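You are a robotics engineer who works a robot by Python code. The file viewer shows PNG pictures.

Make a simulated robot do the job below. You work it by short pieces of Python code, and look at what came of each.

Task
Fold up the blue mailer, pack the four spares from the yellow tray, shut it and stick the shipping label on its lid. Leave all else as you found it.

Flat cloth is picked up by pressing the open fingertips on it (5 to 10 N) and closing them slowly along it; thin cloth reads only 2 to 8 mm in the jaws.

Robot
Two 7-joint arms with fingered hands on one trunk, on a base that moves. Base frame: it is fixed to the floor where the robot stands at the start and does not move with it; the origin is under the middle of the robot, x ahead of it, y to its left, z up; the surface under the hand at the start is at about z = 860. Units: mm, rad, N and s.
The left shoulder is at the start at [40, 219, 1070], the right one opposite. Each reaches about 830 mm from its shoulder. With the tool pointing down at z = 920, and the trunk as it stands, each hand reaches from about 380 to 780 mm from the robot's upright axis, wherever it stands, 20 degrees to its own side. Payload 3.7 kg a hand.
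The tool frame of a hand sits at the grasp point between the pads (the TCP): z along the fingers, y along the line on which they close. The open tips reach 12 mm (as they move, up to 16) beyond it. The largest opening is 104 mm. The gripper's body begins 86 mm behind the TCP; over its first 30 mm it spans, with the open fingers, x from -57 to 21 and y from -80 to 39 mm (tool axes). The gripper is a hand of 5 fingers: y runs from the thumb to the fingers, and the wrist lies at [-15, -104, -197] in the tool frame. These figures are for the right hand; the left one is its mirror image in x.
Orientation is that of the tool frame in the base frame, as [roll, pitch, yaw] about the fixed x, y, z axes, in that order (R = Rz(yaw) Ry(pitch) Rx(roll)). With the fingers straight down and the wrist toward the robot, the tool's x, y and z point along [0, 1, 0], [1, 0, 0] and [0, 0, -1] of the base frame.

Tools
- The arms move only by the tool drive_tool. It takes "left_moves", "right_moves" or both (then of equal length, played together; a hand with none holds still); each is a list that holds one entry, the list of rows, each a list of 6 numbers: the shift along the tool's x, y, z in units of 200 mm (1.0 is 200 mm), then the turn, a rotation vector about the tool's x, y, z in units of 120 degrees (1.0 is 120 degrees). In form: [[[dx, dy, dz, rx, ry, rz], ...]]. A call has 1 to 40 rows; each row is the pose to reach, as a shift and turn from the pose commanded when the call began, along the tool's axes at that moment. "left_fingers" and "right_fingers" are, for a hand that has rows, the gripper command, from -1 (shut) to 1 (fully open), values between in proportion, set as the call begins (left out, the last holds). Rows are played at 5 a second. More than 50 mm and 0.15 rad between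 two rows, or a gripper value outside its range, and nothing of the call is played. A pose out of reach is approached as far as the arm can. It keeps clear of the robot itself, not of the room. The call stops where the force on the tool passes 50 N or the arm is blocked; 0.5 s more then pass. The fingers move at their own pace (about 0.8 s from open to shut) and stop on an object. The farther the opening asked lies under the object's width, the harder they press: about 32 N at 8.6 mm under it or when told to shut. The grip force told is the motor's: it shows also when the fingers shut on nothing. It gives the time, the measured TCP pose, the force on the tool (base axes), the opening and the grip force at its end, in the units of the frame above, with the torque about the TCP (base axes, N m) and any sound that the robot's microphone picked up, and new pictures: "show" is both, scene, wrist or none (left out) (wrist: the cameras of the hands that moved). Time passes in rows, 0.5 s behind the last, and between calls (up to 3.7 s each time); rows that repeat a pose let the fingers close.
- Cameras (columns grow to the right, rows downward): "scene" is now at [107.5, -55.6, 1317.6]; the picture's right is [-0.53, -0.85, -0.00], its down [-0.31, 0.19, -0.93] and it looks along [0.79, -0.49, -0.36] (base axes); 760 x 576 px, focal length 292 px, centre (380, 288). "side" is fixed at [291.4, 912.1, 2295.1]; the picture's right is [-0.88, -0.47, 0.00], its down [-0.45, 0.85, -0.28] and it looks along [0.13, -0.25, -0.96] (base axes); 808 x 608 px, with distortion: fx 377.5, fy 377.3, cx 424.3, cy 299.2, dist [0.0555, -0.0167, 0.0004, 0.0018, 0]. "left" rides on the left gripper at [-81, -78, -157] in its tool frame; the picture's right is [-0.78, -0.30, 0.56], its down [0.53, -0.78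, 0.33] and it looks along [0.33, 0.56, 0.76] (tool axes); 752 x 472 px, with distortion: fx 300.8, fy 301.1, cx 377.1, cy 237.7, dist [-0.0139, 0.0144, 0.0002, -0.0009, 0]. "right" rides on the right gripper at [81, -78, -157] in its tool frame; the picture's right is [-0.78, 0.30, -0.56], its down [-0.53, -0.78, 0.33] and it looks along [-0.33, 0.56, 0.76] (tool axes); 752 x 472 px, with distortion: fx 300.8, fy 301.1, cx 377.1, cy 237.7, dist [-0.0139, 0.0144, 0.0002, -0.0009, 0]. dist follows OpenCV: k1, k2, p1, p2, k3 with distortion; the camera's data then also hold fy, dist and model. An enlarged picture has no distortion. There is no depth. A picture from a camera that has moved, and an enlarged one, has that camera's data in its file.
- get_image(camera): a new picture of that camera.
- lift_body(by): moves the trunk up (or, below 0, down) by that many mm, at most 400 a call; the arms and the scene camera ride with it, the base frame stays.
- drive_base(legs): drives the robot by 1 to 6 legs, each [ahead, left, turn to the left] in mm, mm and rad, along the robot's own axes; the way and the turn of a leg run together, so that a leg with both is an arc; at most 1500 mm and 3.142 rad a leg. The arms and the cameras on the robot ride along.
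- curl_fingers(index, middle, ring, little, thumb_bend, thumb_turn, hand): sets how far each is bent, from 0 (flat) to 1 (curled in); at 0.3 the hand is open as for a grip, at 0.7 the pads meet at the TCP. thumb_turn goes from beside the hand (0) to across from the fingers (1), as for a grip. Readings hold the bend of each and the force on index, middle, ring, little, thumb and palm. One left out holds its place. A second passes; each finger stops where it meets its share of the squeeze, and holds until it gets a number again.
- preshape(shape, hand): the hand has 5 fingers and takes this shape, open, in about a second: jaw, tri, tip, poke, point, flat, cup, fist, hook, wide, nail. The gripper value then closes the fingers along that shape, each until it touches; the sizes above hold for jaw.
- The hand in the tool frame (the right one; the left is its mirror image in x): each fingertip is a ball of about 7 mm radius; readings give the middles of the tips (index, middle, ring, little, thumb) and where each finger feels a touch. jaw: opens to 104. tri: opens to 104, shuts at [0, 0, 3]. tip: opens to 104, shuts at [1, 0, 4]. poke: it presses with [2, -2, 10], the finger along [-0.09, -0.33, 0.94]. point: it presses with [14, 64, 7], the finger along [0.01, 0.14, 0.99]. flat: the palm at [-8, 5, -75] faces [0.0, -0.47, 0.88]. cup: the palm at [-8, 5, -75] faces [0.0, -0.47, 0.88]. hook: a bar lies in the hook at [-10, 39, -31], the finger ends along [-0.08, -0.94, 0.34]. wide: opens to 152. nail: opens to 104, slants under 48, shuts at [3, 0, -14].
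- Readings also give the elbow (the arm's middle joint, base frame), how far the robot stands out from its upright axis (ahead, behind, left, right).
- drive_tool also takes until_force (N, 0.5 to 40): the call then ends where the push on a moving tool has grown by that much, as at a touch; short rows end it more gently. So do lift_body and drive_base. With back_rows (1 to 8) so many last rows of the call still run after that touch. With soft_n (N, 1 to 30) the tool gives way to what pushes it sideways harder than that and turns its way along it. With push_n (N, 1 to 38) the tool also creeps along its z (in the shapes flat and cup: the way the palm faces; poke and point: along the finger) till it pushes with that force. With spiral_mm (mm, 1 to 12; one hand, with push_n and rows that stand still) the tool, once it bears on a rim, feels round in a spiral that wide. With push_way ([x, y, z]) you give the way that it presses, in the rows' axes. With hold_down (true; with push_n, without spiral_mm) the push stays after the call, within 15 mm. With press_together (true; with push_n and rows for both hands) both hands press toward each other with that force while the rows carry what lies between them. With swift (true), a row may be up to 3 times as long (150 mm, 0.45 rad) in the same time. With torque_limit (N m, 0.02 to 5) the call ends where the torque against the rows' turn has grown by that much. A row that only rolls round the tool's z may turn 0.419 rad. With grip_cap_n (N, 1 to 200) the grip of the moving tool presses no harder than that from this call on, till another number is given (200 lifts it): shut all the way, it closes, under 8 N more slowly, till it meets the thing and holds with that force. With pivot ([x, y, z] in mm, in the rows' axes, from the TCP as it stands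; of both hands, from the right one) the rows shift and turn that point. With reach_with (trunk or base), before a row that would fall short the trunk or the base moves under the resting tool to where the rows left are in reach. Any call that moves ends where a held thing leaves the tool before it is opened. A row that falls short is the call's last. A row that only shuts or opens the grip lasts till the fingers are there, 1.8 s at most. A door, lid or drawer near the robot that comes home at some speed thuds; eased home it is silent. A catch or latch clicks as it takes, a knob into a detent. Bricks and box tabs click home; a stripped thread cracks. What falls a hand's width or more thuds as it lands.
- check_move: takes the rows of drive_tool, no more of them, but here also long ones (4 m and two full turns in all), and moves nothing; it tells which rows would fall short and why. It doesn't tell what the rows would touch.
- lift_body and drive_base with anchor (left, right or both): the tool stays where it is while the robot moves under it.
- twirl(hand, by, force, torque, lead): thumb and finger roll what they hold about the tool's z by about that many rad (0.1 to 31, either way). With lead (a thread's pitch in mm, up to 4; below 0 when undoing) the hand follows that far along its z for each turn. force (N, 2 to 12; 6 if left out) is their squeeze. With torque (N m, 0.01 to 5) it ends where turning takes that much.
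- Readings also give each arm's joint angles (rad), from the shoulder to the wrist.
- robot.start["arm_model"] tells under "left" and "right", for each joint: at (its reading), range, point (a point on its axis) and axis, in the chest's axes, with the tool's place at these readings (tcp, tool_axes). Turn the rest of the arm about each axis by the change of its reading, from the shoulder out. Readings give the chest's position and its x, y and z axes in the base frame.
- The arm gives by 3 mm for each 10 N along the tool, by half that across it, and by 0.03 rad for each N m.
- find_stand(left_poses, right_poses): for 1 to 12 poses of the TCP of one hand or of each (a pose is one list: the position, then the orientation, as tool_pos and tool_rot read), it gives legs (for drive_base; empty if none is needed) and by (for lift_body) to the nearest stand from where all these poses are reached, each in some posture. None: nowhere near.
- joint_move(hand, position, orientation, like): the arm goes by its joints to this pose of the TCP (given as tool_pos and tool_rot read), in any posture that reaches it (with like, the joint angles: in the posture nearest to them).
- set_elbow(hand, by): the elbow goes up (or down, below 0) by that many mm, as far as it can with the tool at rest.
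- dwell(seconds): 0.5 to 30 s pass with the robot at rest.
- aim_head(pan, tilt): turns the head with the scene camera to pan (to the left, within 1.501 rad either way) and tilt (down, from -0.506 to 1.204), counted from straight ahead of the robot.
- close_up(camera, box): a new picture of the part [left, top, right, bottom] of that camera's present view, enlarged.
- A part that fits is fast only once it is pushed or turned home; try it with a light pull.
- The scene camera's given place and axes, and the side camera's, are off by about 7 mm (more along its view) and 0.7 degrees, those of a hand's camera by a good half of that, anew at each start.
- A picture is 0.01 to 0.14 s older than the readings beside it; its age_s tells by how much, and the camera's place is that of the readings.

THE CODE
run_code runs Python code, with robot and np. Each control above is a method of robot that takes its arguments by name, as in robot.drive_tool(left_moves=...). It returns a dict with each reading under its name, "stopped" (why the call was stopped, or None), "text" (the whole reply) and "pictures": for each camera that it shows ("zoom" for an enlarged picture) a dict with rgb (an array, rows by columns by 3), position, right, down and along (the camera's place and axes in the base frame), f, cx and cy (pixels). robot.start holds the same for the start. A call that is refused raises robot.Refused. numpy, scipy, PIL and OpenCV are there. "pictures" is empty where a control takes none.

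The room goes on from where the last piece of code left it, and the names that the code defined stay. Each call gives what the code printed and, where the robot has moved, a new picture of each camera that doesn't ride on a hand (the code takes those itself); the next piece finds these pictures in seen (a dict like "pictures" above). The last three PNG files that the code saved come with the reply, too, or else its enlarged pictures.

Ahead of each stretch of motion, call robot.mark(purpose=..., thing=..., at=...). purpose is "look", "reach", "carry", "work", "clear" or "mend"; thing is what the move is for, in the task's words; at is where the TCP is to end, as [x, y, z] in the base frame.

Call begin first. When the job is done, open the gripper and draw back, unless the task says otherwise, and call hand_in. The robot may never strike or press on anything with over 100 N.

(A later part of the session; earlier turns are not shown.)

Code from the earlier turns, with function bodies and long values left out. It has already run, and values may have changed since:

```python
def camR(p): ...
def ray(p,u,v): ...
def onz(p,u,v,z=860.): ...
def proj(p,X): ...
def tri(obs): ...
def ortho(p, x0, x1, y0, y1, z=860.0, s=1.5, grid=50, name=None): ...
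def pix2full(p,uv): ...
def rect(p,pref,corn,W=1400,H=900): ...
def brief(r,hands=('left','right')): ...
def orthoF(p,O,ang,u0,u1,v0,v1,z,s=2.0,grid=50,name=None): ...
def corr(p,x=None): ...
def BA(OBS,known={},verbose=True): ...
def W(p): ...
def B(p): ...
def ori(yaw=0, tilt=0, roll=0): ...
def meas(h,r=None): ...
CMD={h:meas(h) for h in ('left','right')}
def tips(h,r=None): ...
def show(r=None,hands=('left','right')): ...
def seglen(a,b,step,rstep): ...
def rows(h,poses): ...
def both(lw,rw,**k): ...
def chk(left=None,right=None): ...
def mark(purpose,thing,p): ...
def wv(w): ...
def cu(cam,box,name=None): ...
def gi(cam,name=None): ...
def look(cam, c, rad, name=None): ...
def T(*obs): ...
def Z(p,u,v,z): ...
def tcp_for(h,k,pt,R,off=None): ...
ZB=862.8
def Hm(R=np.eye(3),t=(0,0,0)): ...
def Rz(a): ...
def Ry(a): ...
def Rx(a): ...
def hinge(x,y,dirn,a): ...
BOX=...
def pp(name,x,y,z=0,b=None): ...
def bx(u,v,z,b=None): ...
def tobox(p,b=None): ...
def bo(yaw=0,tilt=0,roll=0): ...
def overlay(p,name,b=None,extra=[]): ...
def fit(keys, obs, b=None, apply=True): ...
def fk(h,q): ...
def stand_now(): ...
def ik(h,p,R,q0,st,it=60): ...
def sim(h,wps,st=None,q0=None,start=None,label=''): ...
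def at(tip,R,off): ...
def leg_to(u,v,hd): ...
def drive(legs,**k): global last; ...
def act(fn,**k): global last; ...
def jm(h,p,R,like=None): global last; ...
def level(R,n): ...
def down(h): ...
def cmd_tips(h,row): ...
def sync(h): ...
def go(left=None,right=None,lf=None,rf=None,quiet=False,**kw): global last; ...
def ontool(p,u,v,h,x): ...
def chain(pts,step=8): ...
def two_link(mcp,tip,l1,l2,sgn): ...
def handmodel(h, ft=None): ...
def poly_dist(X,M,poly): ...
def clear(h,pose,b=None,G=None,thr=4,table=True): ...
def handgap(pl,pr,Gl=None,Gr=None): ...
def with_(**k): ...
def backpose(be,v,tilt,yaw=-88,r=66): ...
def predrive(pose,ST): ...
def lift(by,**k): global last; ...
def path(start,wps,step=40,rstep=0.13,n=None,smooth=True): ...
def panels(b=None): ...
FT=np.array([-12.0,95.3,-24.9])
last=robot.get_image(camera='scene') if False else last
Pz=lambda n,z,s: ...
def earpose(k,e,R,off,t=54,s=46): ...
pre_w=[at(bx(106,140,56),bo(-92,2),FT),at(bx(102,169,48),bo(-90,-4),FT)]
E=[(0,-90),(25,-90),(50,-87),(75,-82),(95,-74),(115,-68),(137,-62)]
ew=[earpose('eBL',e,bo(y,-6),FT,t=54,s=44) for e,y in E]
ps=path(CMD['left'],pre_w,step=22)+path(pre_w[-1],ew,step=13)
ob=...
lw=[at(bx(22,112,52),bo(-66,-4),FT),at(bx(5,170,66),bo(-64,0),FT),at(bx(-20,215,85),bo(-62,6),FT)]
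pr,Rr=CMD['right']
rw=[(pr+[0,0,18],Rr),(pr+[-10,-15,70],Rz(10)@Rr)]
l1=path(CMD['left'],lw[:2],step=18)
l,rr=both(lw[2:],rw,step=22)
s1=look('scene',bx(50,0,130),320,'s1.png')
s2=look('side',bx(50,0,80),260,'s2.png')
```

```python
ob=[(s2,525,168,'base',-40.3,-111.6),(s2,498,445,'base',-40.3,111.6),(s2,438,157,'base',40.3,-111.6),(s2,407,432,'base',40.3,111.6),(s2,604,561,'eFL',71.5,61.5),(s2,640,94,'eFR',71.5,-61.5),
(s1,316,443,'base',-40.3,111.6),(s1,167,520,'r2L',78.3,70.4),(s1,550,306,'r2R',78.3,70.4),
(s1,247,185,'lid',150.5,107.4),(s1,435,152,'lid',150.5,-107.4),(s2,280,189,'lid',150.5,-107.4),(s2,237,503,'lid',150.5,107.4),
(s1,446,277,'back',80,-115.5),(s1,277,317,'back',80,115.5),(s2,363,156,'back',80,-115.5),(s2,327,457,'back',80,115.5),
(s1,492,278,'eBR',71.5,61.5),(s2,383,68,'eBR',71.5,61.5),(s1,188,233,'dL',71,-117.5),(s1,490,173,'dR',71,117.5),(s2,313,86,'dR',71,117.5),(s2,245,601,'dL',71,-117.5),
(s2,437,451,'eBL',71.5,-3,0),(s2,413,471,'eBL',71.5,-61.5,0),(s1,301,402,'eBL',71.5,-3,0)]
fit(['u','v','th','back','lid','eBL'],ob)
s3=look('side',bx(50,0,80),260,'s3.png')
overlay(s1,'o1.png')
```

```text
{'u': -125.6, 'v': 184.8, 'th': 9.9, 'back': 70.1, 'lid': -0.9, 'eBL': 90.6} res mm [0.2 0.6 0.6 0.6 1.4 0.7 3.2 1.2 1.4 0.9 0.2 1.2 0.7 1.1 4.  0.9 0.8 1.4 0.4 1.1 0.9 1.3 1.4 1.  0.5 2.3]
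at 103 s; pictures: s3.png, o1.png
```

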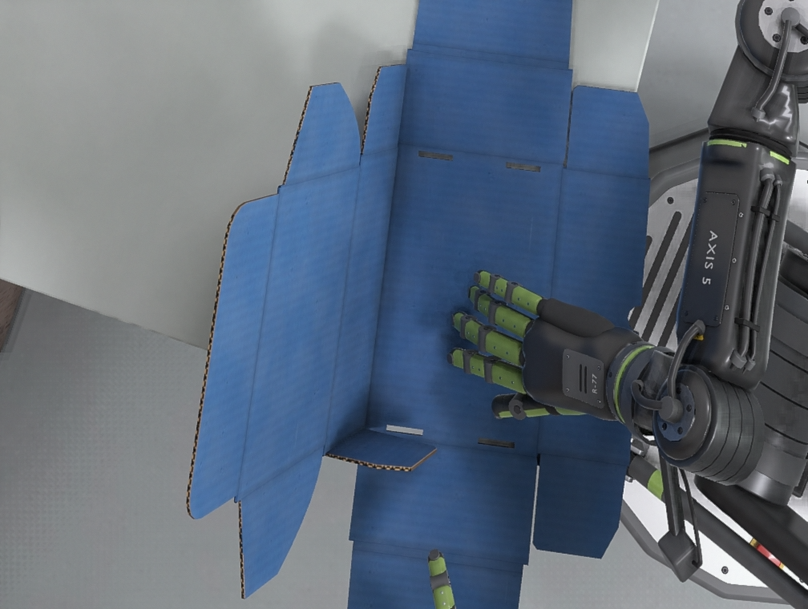

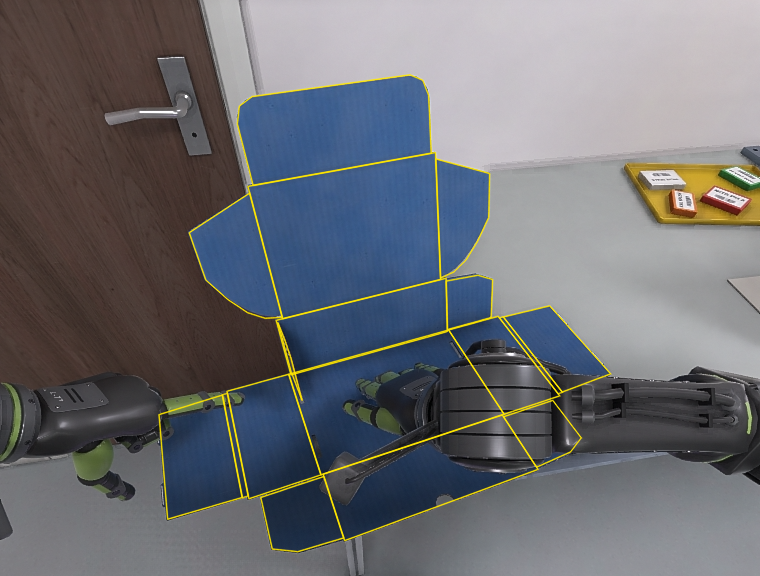

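```python
BOX.update(lid=0)
e=bx(-545,70,0); ST=(e[0],e[1],BOX['th']-10,1129); print(ST,leg_to(*ST[:3]))
JAW=np.array([[6,59,3],[-11,59,4],[-28,60,0],[-43,57,-19],[0,-60,2.]]); SHUT=np.array([[6,7,4],[-11,7,4],[-27,8,0],[-42,10,-12],[0,-8,3.]])
def jawtips(h,w):
    t=SHUT+(JAW-SHUT)*w/104.; t=t.copy()
    if h=='left': t[:,0]*=-1
    return t
GR=handmodel('right',jawtips('right',70))
HOLD=(bx(16,-52,11.5),bo(86,0))
def frontpose(be,v,tilt,yaw=-52,r=67):
    s,c=np.sin(np.radians(be)),np.cos(np.radians(be))
    return at(bx(-77.5-r*c-8.6*s,v,-1.4+r*s-8.6*c),bo(yaw,tilt),FT)
F=[(0,-25,34),(20,-25,33),(45,-25,28),(70,-25,20),(95,-25,10),(120,-25,0),(142,-25,-8)]
for x in F:
    w=frontpose(*x); print(x,clear('left',w,with_(front=x[0]),thr=6),[c for c in clear('right',HOLD,with_(front=x[0]),G=GR,table=False,thr=8) if 'base' not in c],handgap(w,HOLD,Gr=GR))
pre=at(bx(-175,10,-22),bo(-52,34),FT)
s0=at(bx(-150,160,85),bo(-62,6),FT)
q=sim('left',[at(bx(-200,70,50),bo(-55,22),FT),pre]+[frontpose(*x) for x in F[::2]],st=ST,start=s0)
sim('right',[(bx(-40,-60,70),bo(60,0)),HOLD],st=ST,start=(bx(-230,0,30),bo(20,-4)))
```

```text
(np.float64(-674.5478096886106), np.float64(159.70417229063753), -0.05819050074175891, 1129) [-112.47580660799849, -138.07392401754285, 0.17561511522872497]
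(0, -25, 34) ['index-front -3', 'ring-front -3', 'little-front -9', 'palm-front -8'] [] (145, 'index', 'index')
(20, -25, 33) ['index-front -1', 'ring-front 0', 'little-front -6', 'palm-front -5'] [] (141, 'index', 'index')
(45, -25, 28) ['index-front -1', 'ring-front 4', 'little-front -4', 'palm-front 1'] [] (126, 'index', 'index')
(70, -25, 20) ['index-front -1', 'little-front 0'] [] (101, 'index', 'index')
(95, -25, 10) ['index-front -1', 'little-front 5'] [] (72, 'index', 'index')
(120, -25, 0) ['index-front -0'] [] (45, 'index', 'index')
(142, -25, -8) ['index-front -0'] [] (27, 'index', 'index')
 left [-382.1  283.7  854. ] q [0.88, 1.39, -1.63, 2.49, -0.06, -0.59, 1.13] margin 0.02 j4 worst 88 elbow [-576.6  688.7 1078.9] wrist [-468.6  435.6  976.6]
 left [-340.   217.   766.9] q [0.53, 0.98, -1.54, 2.24, -0.78, -0.63, 1.55] margin 0.28 j4 worst 0 elbow [-537.7  632.4  962.3] wrist [-476.1  360.   872. ]
 left [-303.9  187.8  778.9] q [0.65, 0.87, -1.54, 2.18, -0.58, -0.65, 1.45] margin 0.33 j4 worst 0 elbow [-501.8  609.2  954. ] wrist [-440.1  330.8  884. ]
 left [-296.1  195.1  836. ] q [0.93, 0.91, -1.6, 2.34, -0.13, -0.79, 1.25] margin 0.17 j4 worst 0 elbow [-466.5  617.4 1002.2] wrist [-423.2  330.   961.1]
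 left [-258.8  215.3  887.8] q [1.43, 0.84, -1.67, 2.25, 0.73, -0.89, 0.95] margin 0.26 j4 worst 0 elbow [-411.9  603.4 1096.4] wrist [-350.5  318.2 1063.9]
 left [-215.5  229.5  898. ] q [1.64, 0.66, -1.73, 1.91, 1.3, -1.02, 0.61] margin 0.60 j4 worst 0 elbow [-374.4  560.4 1143.7] wrist [-261.9  291.6 1108. ]
 right [-154.7  118.8  932.8] q [1.25, 0.51, -1.08, 1.54, 1.46, -1.25, -0.3] margin 0.75 j6 worst 0 elbow [-362.3 -196.2 1048.6] wrist [-176.3   15.6 1130.1]
 right [-100.9  136.4  874.3] q [1.28, 0.2, -1.09, 0.85, 1.67, -1.4, -1.14] margin 0.60 j2 worst 0 elbow [-332.8 -104.7 1049.2] wrist [ -75.2   34.1 1071.6]
at 103 s; pictures: none, as the robot has not moved
```

```python
def minclear(h,pose,bs,G,skip=('base',)):
    m=(1e9,)
    S=np.concatenate(list(G.values())); X=pose[0]+S[:,:3]@pose[1].T
    for Pn in bs:
        for n,(M,poly) in Pn.items():
            if n in skip: continue
            d=(poly_dist(X,M,poly)-S[:,3]).min()
            if d<m[0]: m=(round(float(d),1),n)
    return m
bs=[{k:v for k,v in panels(with_(front=f)).items() if k in('front','eFR')} for f in (110,125,141)]+[{k:v for k,v in panels(with_(back=89)).items() if k in('back','lid','dR','eBR')}]
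e=bx(-595,85,0); ST=(e[0],e[1],BOX['th']-10,1160)
sh=np.array([ST[0],ST[1],ST[3]])+Rz(ST[2])@[38,-219,0]
res=[]
for w in (40,70):
    G=handmodel('right',jawtips('right',w))
    for yaw in (50,60,70,80):
        for u in (14,20,26):
            ps=(bx(u,-45,11.5),bo(yaw,0)); wr=ps[0]+ps[1]@[-15,-104.4,-197.2]
            res.append((minclear('right',ps,bs,G),w,yaw,u,round(np.linalg.norm(wr-sh))))
for r_ in sorted(res,reverse=True)[:12]: print(r_)
F=[(0,5,35),(20,5,34),(45,5,29),(70,5,20),(95,10,10),(120,15,0),(142,20,-8)]
for x in F:
    w=frontpose(*x,yaw=-40,r=61); print(x,clear('left',w,with_(front=x[0]),thr=6))
pre=at(bx(-172,28,-22),bo(-40,35),FT)
s0=at(bx(-180,150,115),bo(-62,6),FT)
q=sim('left',[at(bx(-185,60,50),bo(-48,22),FT),pre]+[frontpose(*x,yaw=-40,r=61) for x in F[::2]],st=ST,start=s0)
```

```text
((3.0, 'lid'), 40, 80, 14, 613)
((2.4, 'back'), 70, 80, 14, 613)
((-1.1, 'back'), 40, 70, 14, 595)
((-3.0, 'lid'), 40, 80, 20, 619)
((-3.0, 'back'), 70, 70, 14, 595)
((-3.6, 'back'), 70, 80, 20, 619)
((-5.0, 'front'), 40, 60, 14, 577)
((-7.1, 'back'), 40, 70, 20, 601)
((-7.6, 'front'), 70, 60, 14, 577)
((-9.0, 'lid'), 40, 80, 26, 625)
((-9.0, 'back'), 70, 70, 20, 601)
((-9.6, 'back'), 70, 80, 26, 625)
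(0, 5, 35) ['index-front -3', 'little-front 5']
(20, 5, 34) ['index-front -1']
(45, 5, 29) ['index-front -1']
(70, 5, 20) ['index-front -1']
(95, 10, 10) ['index-front -1']
(120, 15, 0) ['index-front -1']
(142, 20, -8) ['index-front -0']
 left [-373.1  270.2  854. ] q [0.73, 1.13, -1.43, 2.43, -0.02, -0.75, 1.12] margin 0.08 j4 worst 0 elbow [-582.3  664.2 1046.9] wrist [-498.2  387.2  997.8]
 left [-349.1  225.1  765.7] q [0.32, 0.82, -1.31, 2.08, -0.81, -0.72, 1.51] margin 0.44 j4 worst 0 elbow [-610.4  604.4  942.1] wrist [-513.5  337.6  867.4]
 left [-312.1  208.2  777.7] q [0.43, 0.75, -1.31, 2.02, -0.66, -0.71, 1.43] margin 0.49 j4 worst 0 elbow [-581.2  588.4  939.1] wrist [-476.6  320.7  879.4]
 left [-307.   214.   830.5] q [0.63, 0.8, -1.35, 2.19, -0.25, -0.87, 1.22] margin 0.32 j4 worst 0 elbow [-545.3  601.1  973.9] wrist [-461.3  320.6  952.4]
 left [-278.4  236.   881.8] q [1.06, 0.79, -1.36, 2.16, 0.55, -1.09, 0.94] margin 0.35 j4 worst 0 elbow [-478.5  597.2 1046.9] wrist [-389.5  317.6 1058. ]
 left [-242.   257.9  894.3] q [1.27, 0.67, -1.38, 1.85, 1.04, -1.24, 0.67] margin 0.66 j4 worst 0 elbow [-437.2  568.1 1087.7] wrist [-300.3  309.  1104.2]
at 103 s; pictures: none, as the robot has not moved
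```

```python
e=bx(-585,80,0); ST=(e[0],e[1],BOX['th']-9,1150)
sh=np.array([ST[0],ST[1],ST[3]])+Rz(ST[2])@[38,-219,0]
res=[]
for w in (50,70):
    G=handmodel('right',jawtips('right',w))
    for yaw in (55,65,75):
        for ro in (-16,-10,10):
            for u in (16,22,28,34):
                ps=(bx(u,-45,12),bo(yaw,0,ro)); wr=ps[0]+ps[1]@[-15,-104.4,-197.2]
                res.append((minclear('right',ps,bs,G),w,yaw,ro,u,round(np.linalg.norm(wr-sh))))
for r_ in sorted(res,reverse=True)[:12]: print(r_)
```

```text
((2.7, 'front'), 50, 75, -16, 22, 544)
((1.9, 'back'), 70, 75, -16, 22, 544)
((1.1, 'front'), 50, 75, -10, 16, 557)
((0.7, 'back'), 50, 75, -10, 22, 563)
((0.1, 'front'), 70, 75, -10, 16, 557)
((-0.8, 'back'), 70, 75, -10, 22, 563)
((-2.0, 'back'), 50, 75, -16, 28, 550)
((-2.8, 'front'), 50, 75, -16, 16, 538)
((-3.6, 'back'), 50, 65, -10, 22, 548)
((-3.8, 'front'), 70, 75, -16, 16, 538)
((-4.1, 'back'), 70, 75, -16, 28, 550)
((-4.2, 'front'), 50, 65, -16, 22, 530)
at 103 s; pictures: none, as the robot has not moved
```

```python
GR=handmodel('right',jawtips('right',60))
HOLD=(bx(22,-48,15),bo(84,1,-15))
print(minclear('right',HOLD,bs,GR), (HOLD[0]+jawtips('right',60)@HOLD[1].T)[:,2]-ZB)
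mark('reach','blue mailer front wall',pre[0])
drive([leg_to(*ST[:3])])
print([tobox(t) for t in tips('right')],[tobox(t) for t in tips('left')])
```

```text
(7.4, 'back') [10.8 14.6 22.8 42.1 12. ]
stand [-725.2  161.8    0.4 1130. ]
t 104.9 stopped: None chest z 1130.0 []
  left p [-403.6  382.7  905.6] err [ 1.4 -0.3 -0.8] 0.1 F [ 0.3 -0.1  0.2] w 125.1 elbow [-658.5  699.  1123.3] ff [0.0, 0.0, 0.1, 0.0, 0.0, 0.0]
     q [1.248, 1.532, -1.381, 2.51, 1.274, -0.848, 0.297]
  right p [-373.6  121.3  880.5] err [ 0.8 -0.2  0. ] 0.1 F [ 0.4  0.2 -0.3] w 38.3 elbow [-420.5 -191.3 1001. ] ff [0.0, 0.0, 0.0, 0.1, 0.1, 0.0]
     q [1.091, 0.511, -1.297, 2.37, 0.698, -1.772, 1.126]
[array([-165.5,   21.4,   33.6]), array([-155. ,   -0.8,   25.2]), array([-164. ,  -25. ,   27.3]), array([-166.7,  -48.2,   53. ]), array([-210.4,   40.6,   56.2])] [array([-191. ,  159.6,   70.8]), array([-236.7,  255.7,   99.8]), array([-227.3,  267. ,  105.3]), array([-217.3,  274. ,  109.7]), array([-264.5,  275.7,   38.6])]
at 105 s; pictures: scene, side
```

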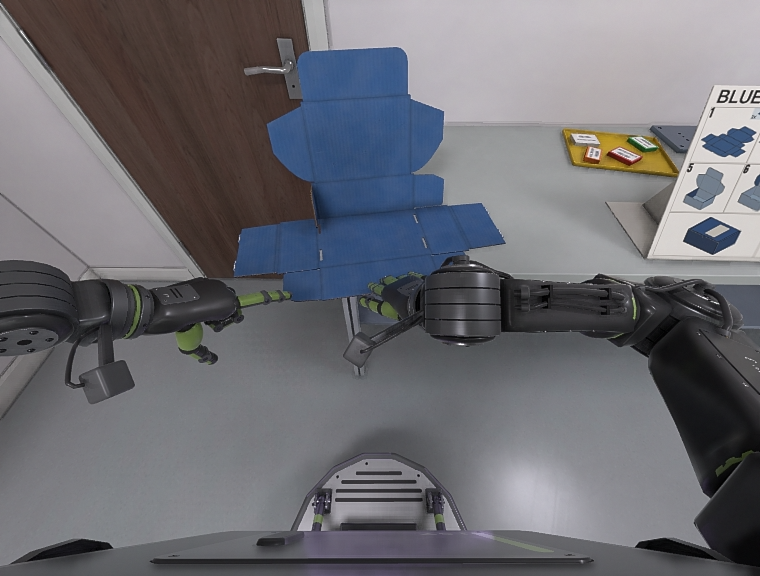

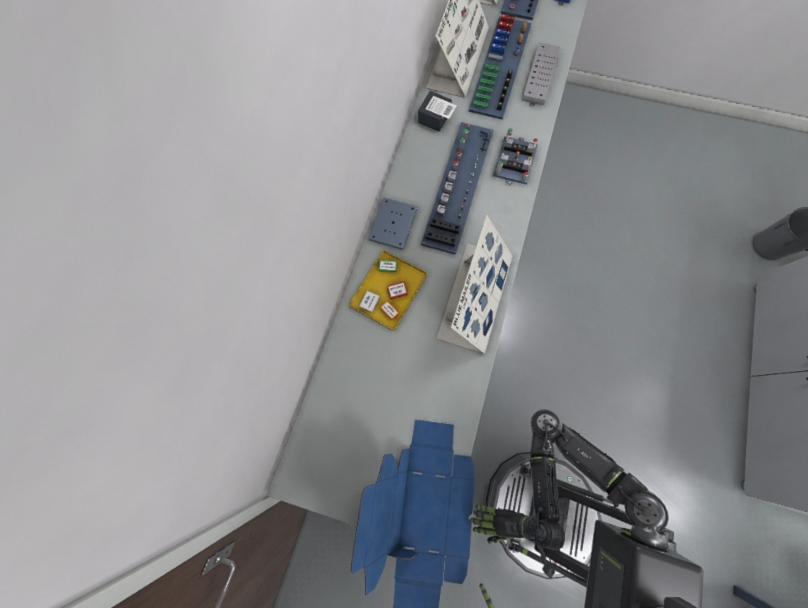

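```python
act('preshape',shape='jaw',hand='right')
rw=[(bx(-150,-45,70),bo(40,0,-4)),(bx(0,-50,50),bo(76,1,-12)),(HOLD[0]+[0,0,4],HOLD[1])]
lw=[at(bx(-200,120,55),bo(-56,14),FT),at(bx(-190,60,5),bo(-46,28),FT),pre]
l,rr=both(lw,rw,step=32)
for a_,b_ in list(zip(l,rr))[::2]: print(clear('left',a_),clear('right',b_,G=GR),handgap(a_,b_,Gr=GR))
chk(l,rr)
go(l,rr,rf=wv(60))
mark('work','blue mailer floor',HOLD[0])
go(right=[CMD['right']]*7,push_n=18,push_way=down('right'),hold_down=True)
print([tobox(t) for t in tips('right')],tobox(tips('left')[0]))
s1=look('scene',bx(-30,0,40),250,'s1.png')
s2=look('side',bx(-30,0,40),230,'s2.png')
```

```text
[] [] (129, 'index', 'index')
[] [] (123, 'index', 'index')
[] [] (133, 'index', 'index')
[] [] (156, 'index', 'index')
[] [] (182, 'index', 'index')
[] [] (182, 'index', 'index')
every row is in reach
left fingertips at the last pose, as now bent (base frame): [[-29.0, 1168.0, 841.0], [-120.0, 1221.0, 809.0], [-121.0, 1236.0, 811.0], [-118.0, 1248.0, 815.0], [-116.0, 1209.0, 739.0]]
right fingertips at the last pose, as now bent (base frame): [[157.0, 1226.0, 879.0], [174.0, 1230.0, 882.0], [188.0, 1236.0, 891.0], [199.0, 1236.0, 915.0], [187.0, 1118.0, 875.0]]
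t 109.1 stopped: None chest z 1129.0 []
  left p [-350.1  227.5  765.3] err [-1.   2.6 -0. ] 0.2 F [ 0.7 -0.6 -0.2] w 125.1 elbow [-603.2  612.1  928.9] ff [0.0, 0.0, 0.1, 0.0, 0.1, 0.0]
     q [0.377, 0.876, -1.347, 2.196, -0.726, -0.775, 1.463]
  right p [-93.9 140.  880.9] err [ 2.  -1.4 -1.1] 0.1 F [-0.6  0.5 -0.7] w 59.6 elbow [-378.8 -112.6 1043.3] ff [0.1, 0.0, 0.0, 0.0, 0.1, 0.0]
     q [1.26, 0.239, -1.054, 0.915, 1.555, -1.199, -1.22]
  TEXT: left joints allow a turn about the tool's z of: [1.92, -2.269] | right joints allow a turn about the tool's z of: [3.316, -0.349]
t 111.0 stopped: None chest z 1129.8 []
  right p [-93.1 141.8 876.6] err [ 1.5  0.6 12.4] 0.7 F [-1.3 -2.2 18.6] w 60.3 elbow [-380.9 -110.9 1037.7] ff [10.3, 0.1, 0.0, 0.0, 8.5, 0.0]
     q [1.246, 0.236, -1.051, 0.908, 1.546, -1.18, -1.232]
  TEXT: right joints allow a turn about the tool's z of: [3.316, -0.349]
[array([ 23.7, -11.9,   9.1]), array([ 40.5, -12.3,  13. ]), array([ 55.5, -13.5,  21.7]), array([ 66.7, -14.1,  37.5]), array([ 21.5, -86.2,  10.7])] [-173.2   30.1  -21. ]
at 111 s; pictures: scene, side, s1.png, s2.png
```

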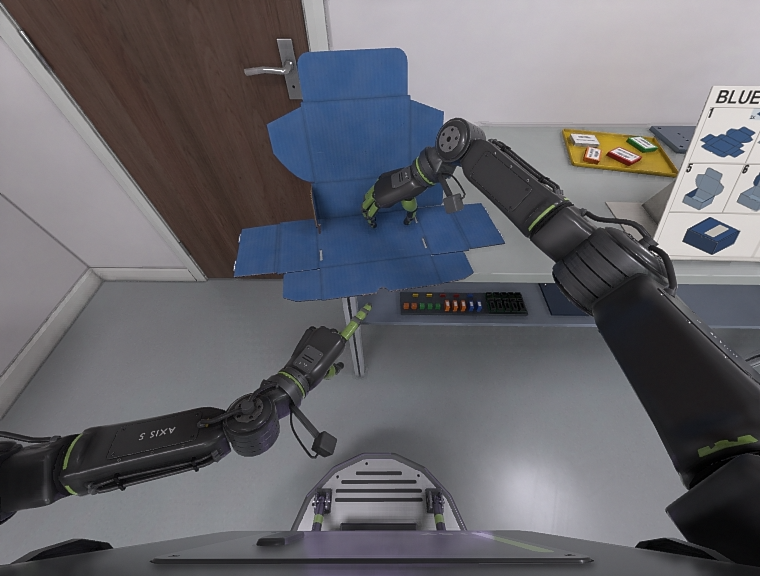

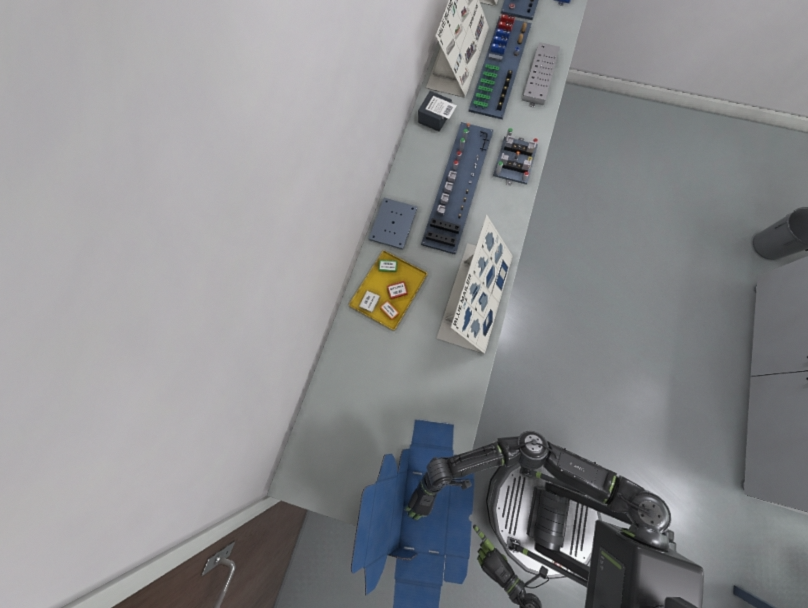

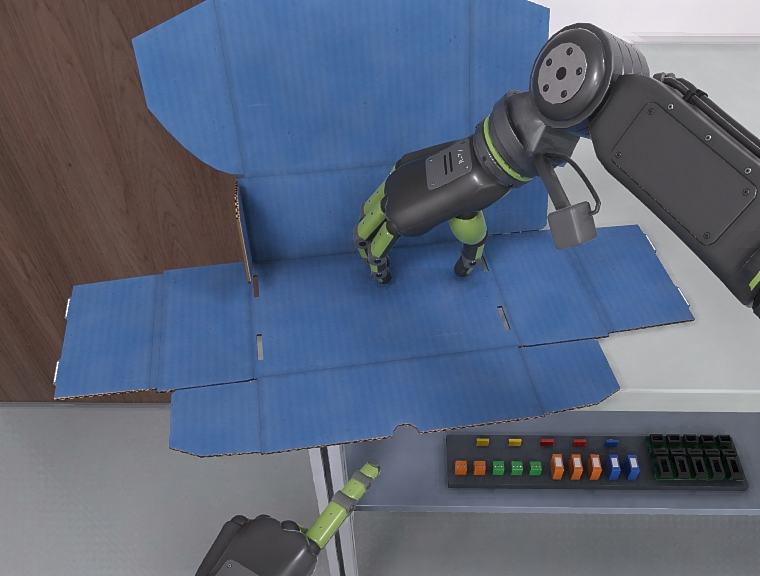

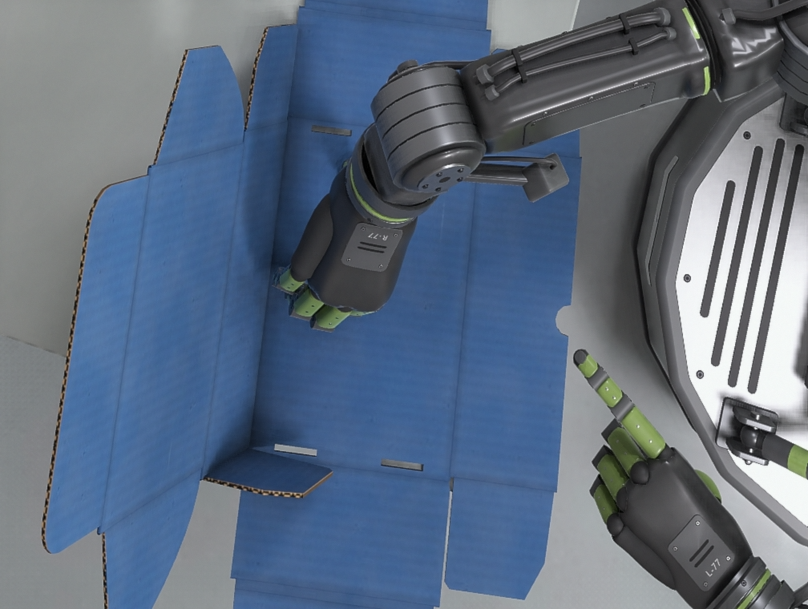

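```python
fit(['u','v','th'],[(s2,402,465,'base',-40.3,111.6),(s2,296,449,'base',40.3,111.6),(s2,331,131,'base',40.3,-111.6),(s2,526,599,'eFL',71.5,61.5),(s1,260,347,'base',-40.3,111.6),(s1,504,318,'base',-40.3,-111.6),(s1,54,399,'r2L',78.3,70.4),(s1,694,319,'r2R',78.3,-70.4),(s1,620,389,'eFR',71.5,-61.5)])
F=[(0,-22,35),(20,-22,34),(45,-22,29),(70,-20,20),(95,-18,10),(120,-18,0),(143,-18,-8)]
fw=[frontpose(*x,yaw=-40,r=64) for x in F]
w_in=at(bx(-141.5,-20,-21),bo(-40,35),FT)
for x,w in zip(F,fw): print(x,clear('left',w,with_(front=x[0]),thr=5),[c for c in clear('right',meas('right'),with_(front=x[0]),table=False,thr=8) if 'base' not in c],handgap(w,meas('right')))
ps=path(CMD['left'],[w_in],step=20)+path(w_in,fw,step=11)
print(len(ps)); chk(left=ps)
mark('work','blue mailer front wall',fw[-1][0])
go(left=ps); show(hands=['right'])
t=tobox(tips('left')[0]); print(t,last['left_fingertips'][0],np.degrees(np.arctan2(t[2]+1.4,-(t[0]+77.5)))+7.7)
s1=look('scene',bx(-30,0,40),250,'s1.png')
s2=look('side',bx(-30,0,40),230,'s2.png')
lc=gi('left','lc.png')
```

```text
{'u': -126.9, 'v': 185.2, 'th': 10.0} res mm [0.8 1.  1.5 1.1 0.2 0.6 0.8 0.8 0.8]
(0, -22, 35) ['index-front -3'] [] (148, 'index', 'index')
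(20, -22, 34) ['index-front -1'] [] (138, 'index', 'index')
(45, -22, 29) ['index-front -1'] [] (117, 'index', 'index')
(70, -20, 20) ['index-front -1'] [] (91, 'index', 'index')
(95, -18, 10) ['index-front -1'] [] (63, 'index', 'index')
(120, -18, 0) ['index-front -1'] [] (39, 'index', 'index')
(143, -18, -8) ['index-front -0'] [] (26, 'index', 'index')
20
every row is in reach
left fingertips at the last pose, as now bent (base frame): [[118.0, 1177.0, 907.0], [32.0, 1229.0, 954.0], [34.0, 1243.0, 959.0], [40.0, 1254.0, 963.0], [-11.0, 1232.0, 898.0]]
t 115.5 stopped: None chest z 1128.2 []
  left p [-236.3  220.6  898.1] err [-3.  -0.7  2.7] 1.1 F [-4.   0.4  2.1] w 130.9 elbow [-415.9  536.  1056.5] ff [4.3, 0.0, 0.0, 0.0, 0.0, 0.0]
     q [1.292, 0.562, -1.286, 1.829, 1.058, -1.344, 0.672]
  TEXT: left joints allow a turn about the tool's z of: [2.269, -2.793]
t 115.5 stopped: None chest z 1128.2 []
  right p [-93.5 143.9 874.6] err [ 1.1  2.7 10.4] 0.7 F [-1.2  0.5 18.6] w 57.8 elbow [-382.9 -109.6 1040.8] ff [6.6, 0.0, 0.1, 0.1, 12.0, 0.0]
     q [1.246, 0.232, -1.051, 0.906, 1.545, -1.18, -1.232]
  TEXT: left joints allow a turn about the tool's z of: [2.269, -2.793]
[-26.6 -18.5  53.5] [-5.5, 100.9, -31.3] 140.53880737692432
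at 116 s; pictures: scene, side, s1.png, s2.png, lc.png
```

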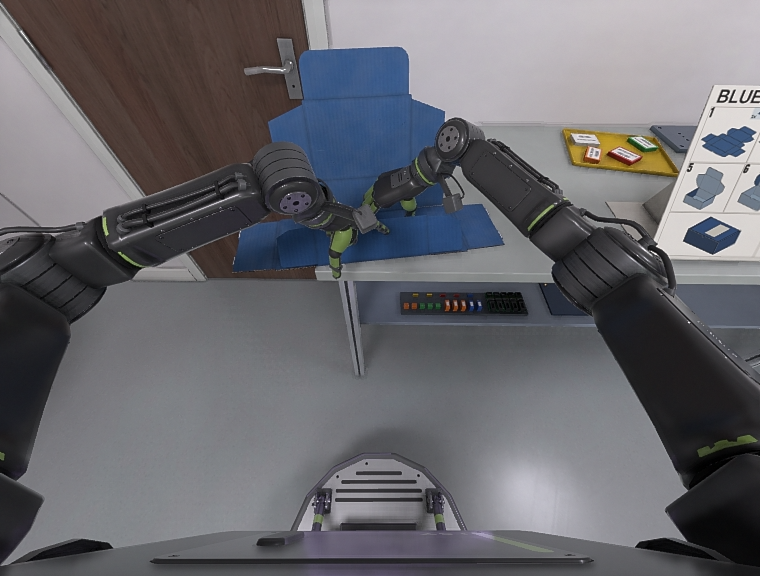

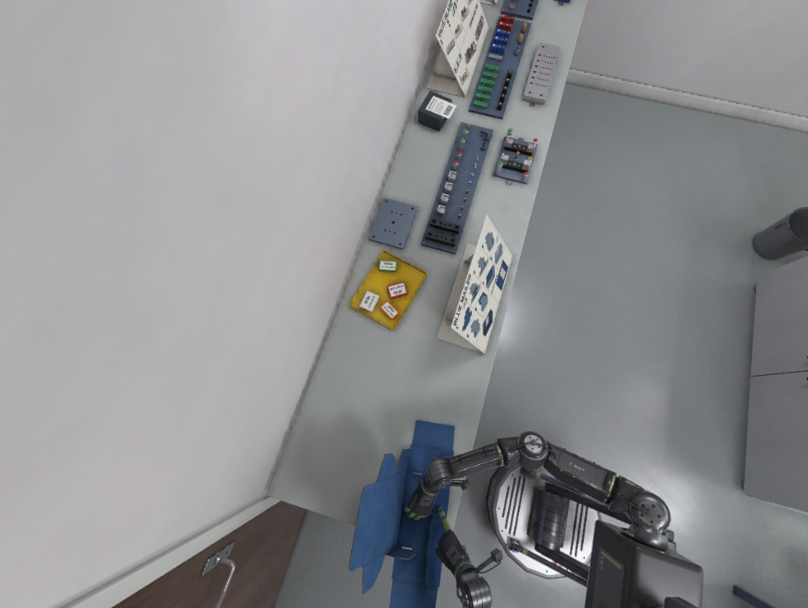

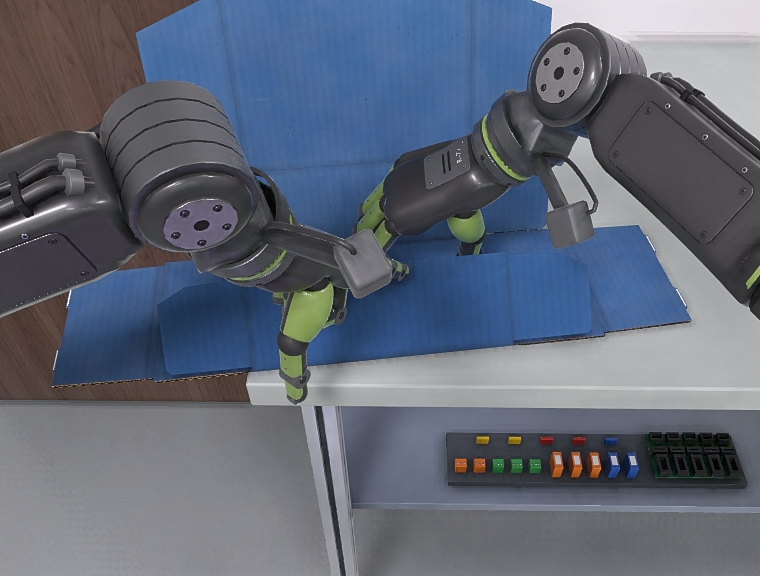

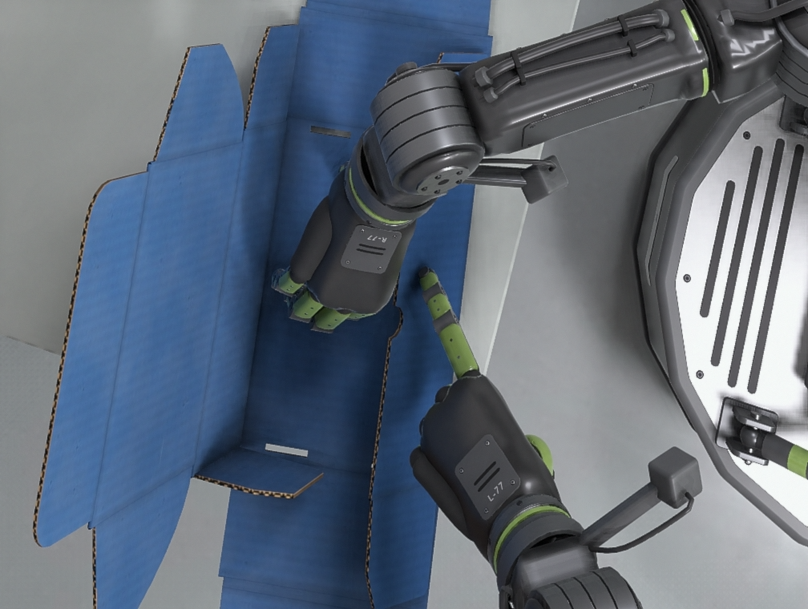

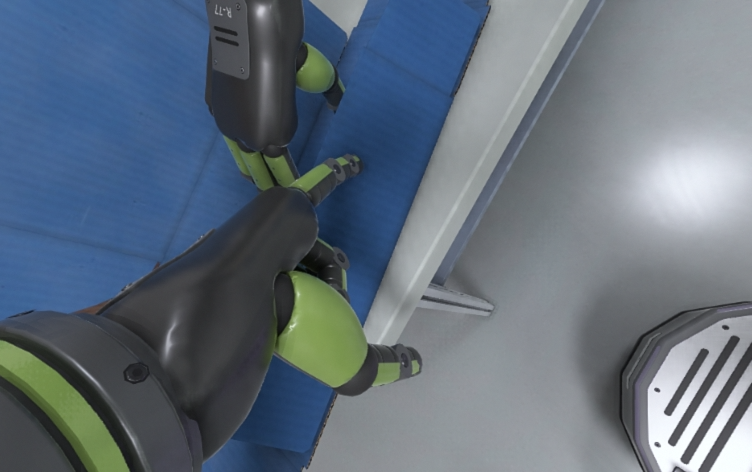

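```python
BOX['front']=135
fit(['u','v','th','front','back'],[(s2,287,449,'base',40.3,111.6),(s2,330,131,'base',40.3,-111.6),(s1,51,386,'r2L',78.3,70.4),(s1,691,320,'r2R',78.3,-70.4),(s1,638,226,'r2R',78.3,70.4),(s2,372,465,'front',79,-115.5,0),(s2,394,340,'front',79,-11.5,0),(s1,157,305,'eFL',71.5,61.5,-1.4),(s1,589,265,'eFR',71.5,-61.5,-1.4),(s2,441,53,'eFR',71.5,-61.5,0),(s2,149,164,'lid',150.5,-107.4),(s2,90,528,'lid',150.5,107.4)])
overlay(s2,'o2.png')
```

```text
{'u': -123.0, 'v': 186.1, 'th': 8.5, 'front': 133.9, 'back': 69.3} res mm [ 1.3  1.4  2.8  1.9  2.2 17.9  4.7  3.6  1.7  2.6  1.6  1.1]
at 116 s; pictures: o2.png
```

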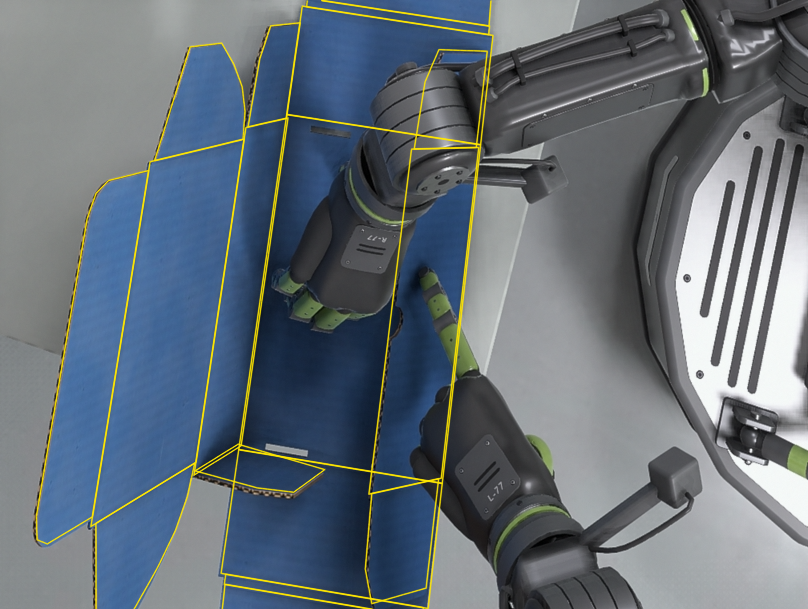

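```python
p,R=CMD['left']
d=Rz(BOX['th'])@np.array([np.sin(np.radians(138)),0,np.cos(np.radians(138))])
go(left=path(CMD['left'],[(p+d*11,R)],step=4),until_force=3)
t=tobox(tips('left')[0]); print(t,np.degrees(np.arctan2(t[2]+1.4,-(t[0]+77.5)))+7.0)
s2=look('side',bx(-30,0,40),230,'s2.png'); overlay(s2,'o2.png',with_(front=141))
bw=[frontpose(be,v,t_,yaw=y,r=66) for be,v,t_,y in [(125,-15,-6,-40),(100,-10,-4,-42),(80,5,-3,-45)]]
bw2=[at(bx(-112,90,56),bo(-50,-4),FT),at(bx(-104,168,46),bo(-55,-5),FT)]
ps=path(CMD['left'],bw,step=14)+path(bw[-1],bw2,step=32)
for w in ps[-6:]: print(clear('left',w,with_(front=88)),end='')
chk(left=ps)
mark('reach','blue mailer front left ear',bw2[-1][0])
go(left=ps)
s1=look('scene',bx(-30,0,40),250,'s1.png')
s3=look('side',bx(-30,0,40),230,'s3.png')
```

```text
t 117.0 stopped: stopped in row 2 (left hand): the force on the tool changed by as much as was asked; the commanded pose now lies on the row's line, as far along as the tool got chest z 1127.4 []
  left p [-236.3  219.5  899.2] err [-1.2 -1.4  1.7] 1.6 F [-1.   0.3  3.6] w 132.9 elbow [-414.7  539.3 1056.5] ff [4.0, 0.0, 0.1, 0.0, 0.0, 0.0]
     q [1.292, 0.559, -1.285, 1.836, 1.047, -1.344, 0.679]
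  TEXT: left joints allow a turn about the tool's z of: [2.269, -2.793] | stopped in row 2 (left hand): the force on the tool changed by as much as was asked; the commanded pose now lies on the row's line, as far along as the tool got
[-28.1 -20.6  58.1] 136.69199601008518
[][][][][][]every row is in reach
left fingertips at the last pose, as now bent (base frame): [[-2.0, 1330.0, 917.0], [-82.0, 1403.0, 951.0], [-76.0, 1416.0, 956.0], [-68.0, 1425.0, 960.0], [-120.0, 1417.0, 893.0]]
t 119.8 stopped: None chest z 1127.9 []
  left p [-309.3  416.9  891.7] err [-0.1  1.7 -1. ] 0.4 F [ 0.2 -0.5  0.2] w 124.6 elbow [-582.2  677.7 1086.2] ff [0.0, 0.0, 0.1, 0.1, 0.0, 0.0]
     q [1.108, 1.267, -1.15, 2.084, 1.463, -1.051, -0.038]
  TEXT: left joints allow a turn about the tool's z of: [3.142, -2.618]
at 120 s; pictures: scene, side, o2.png, s1.png, s3.png
```

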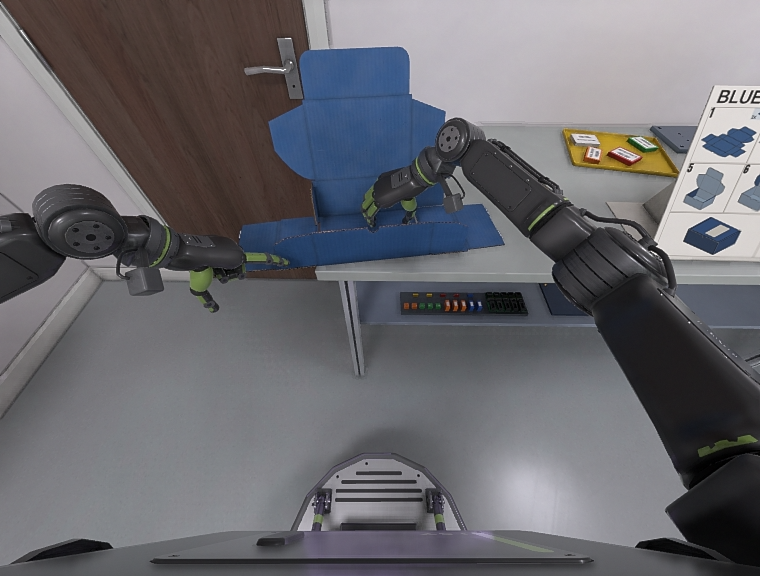

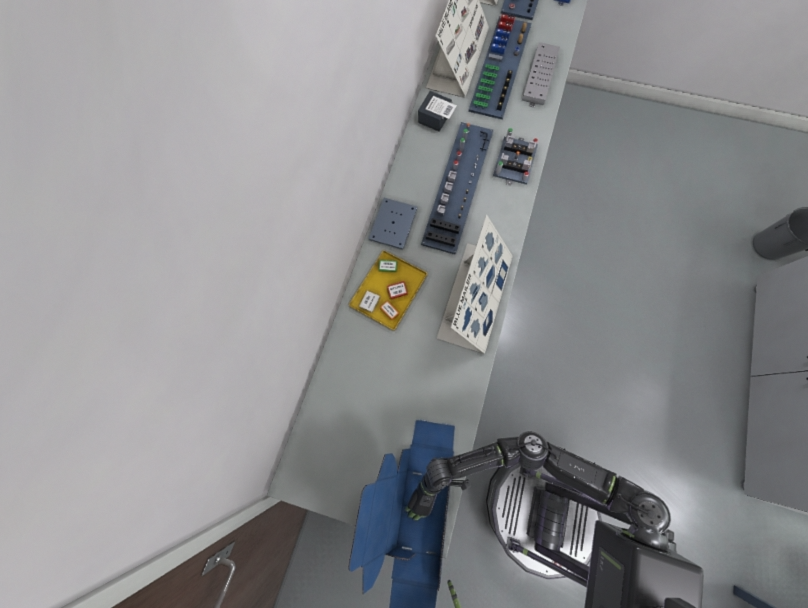

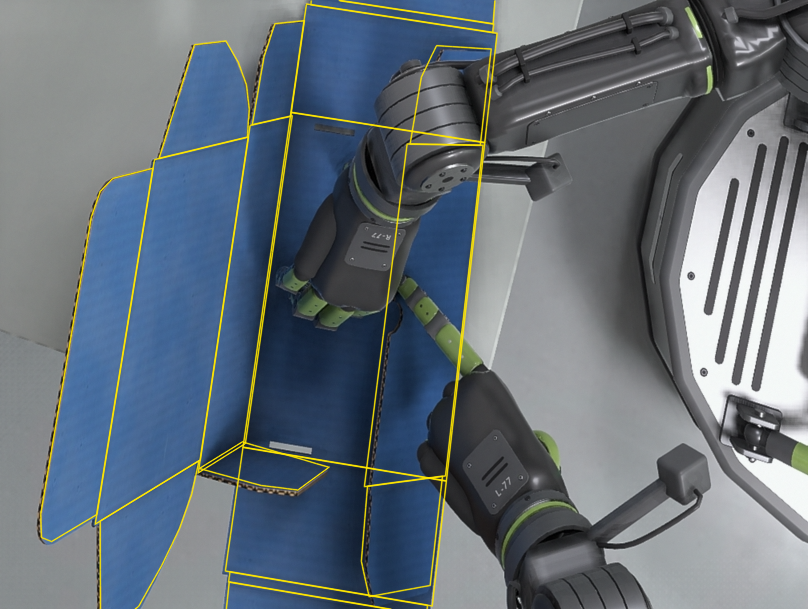

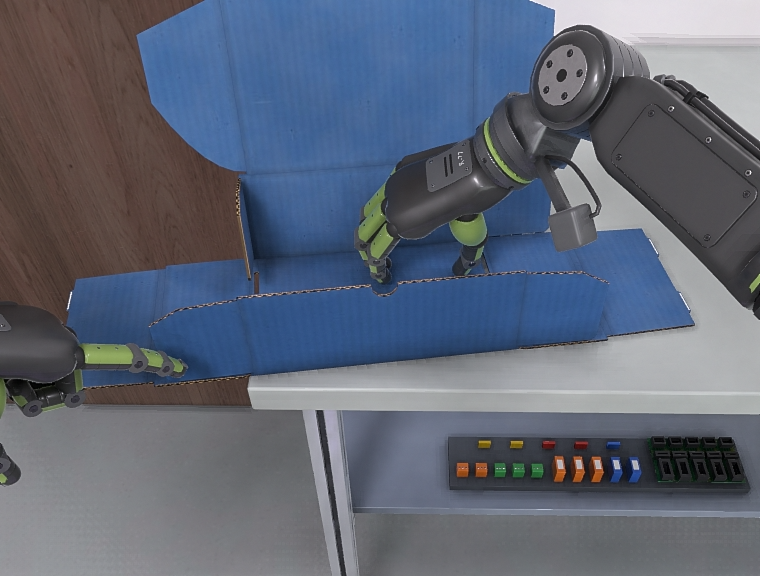

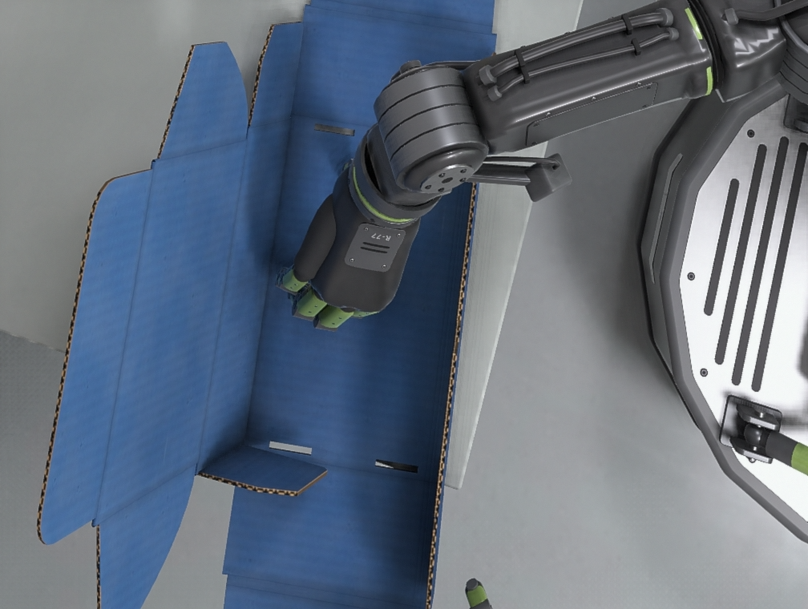

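```python
BOX['front']=90
fit(['u','v','th','front','back','eBL'],[(s3,291,447,'base',40.3,111.6),(s3,396,466,'base',-40.3,111.6),(s3,334,129,'base',40.3,-111.6),(s1,694,324,'r2R',78.3,-70.4),(s1,641,229,'r2R',78.3,70.4),(s1,75,279,'r2L',78.3,-70.4),(s1,150,325,'eFL',71.5,61.5,0),(s1,608,281,'eFR',71.5,-61.5,0),(s1,526,271,'front',79,115.5,0),(s1,371,285,'front',79,-11.5,0),(s1,398,283,'front',79,11.5,0),(s3,153,162,'lid',150.5,-107.4),(s3,94,526,'lid',150.5,107.4),(s3,326,468,'eBL',71.5,-3,0),(s3,297,493,'eBL',71.5,-61.5,0)])
overlay(s1,'o1.png'); overlay(s3,'o2.png')
E=[(0,-55),(25,-62),(50,-72),(75,-82),(95,-90),(115,-94),(134,-96)]
ew=[earpose('eFL',e,bo(y,-6),FT,t=56,s=38) for e,y in E]
for (e,y),w in zip(E,ew): print(e,tobox(w[0]+w[1]@FT),clear('left',w,with_(eFL=e),thr=8),handgap(w,meas('right')))
ps=path(CMD['left'],ew,step=13); chk(left=ps)
sim('left',ew[::2])
```

```text
{'u': -122.6, 'v': 187.7, 'th': 8.4, 'front': 98.6, 'back': 69.4, 'eBL': 91.5} res mm [0.2 0.8 0.9 1.  1.3 1.4 0.4 1.2 0.5 1.3 0.2 0.8 0.2 1.1 0.9]
0 [-80.3 171.5  37.5] ['index-eFL -1'] (179, 'index', 'index')
25 [-56.1 169.9  33.8] ['index-eFL -1'] (168, 'index', 'index')
50 [-34.9 158.1  30.6] ['index-eFL -1'] (150, 'index', 'middle')
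75 [-20.5 138.3  28.4] ['index-eFL -1', 'thumb-r2L 8'] (127, 'index', 'middle')
95 [-15.9 119.2  27.7] ['index-eFL -1', 'thumb-r2L 7'] (108, 'index', 'middle')
115 [-18.   99.6  28. ] ['index-eFL -0', 'thumb-r2L 8'] (91, 'index', 'index')
134 [-26.1  82.8  29.2] ['index-eFL -0'] (77, 'index', 'index')
every row is in reach
left fingertips at the last pose, as now bent (base frame): [[91.0, 1278.0, 892.0], [87.0, 1379.0, 935.0], [100.0, 1385.0, 941.0], [112.0, 1386.0, 945.0], [68.0, 1415.0, 878.0]]
 left [-285.3  424.6  885.5] q [1.13, 1.19, -1.16, 1.95, 1.48, -1.09, -0.11] margin 0.56 j4 worst 0 elbow [-565.8  671.8 1077.8] wrist [-331.6  495.4 1092.5]
 left [-212.8  431.6  878.6] q [1.19, 0.96, -1.15, 1.51, 1.67, -1.23, -0.66] margin 0.78 j6 worst 0 elbow [-503.2  632.9 1062.9] wrist [-236.4  512.8 1085.7]
 left [-158.1  401.4  875.7] q [1.29, 0.67, -1.16, 1.08, 1.74, -1.41, -1.1] margin 0.60 j6 worst 0 elbow [-437.1  566.2 1062.5] wrist [-155.5  485.9 1082.8]
 left [-152.6  363.6  877.2] q [1.31, 0.57, -1.18, 1.01, 1.74, -1.44, -1.16] margin 0.57 j6 worst 0 elbow [-419.1  539.2 1063.9] wrist [-141.1  447.4 1084.3]
at 120 s; pictures: scene, side, o1.png, o2.png
```

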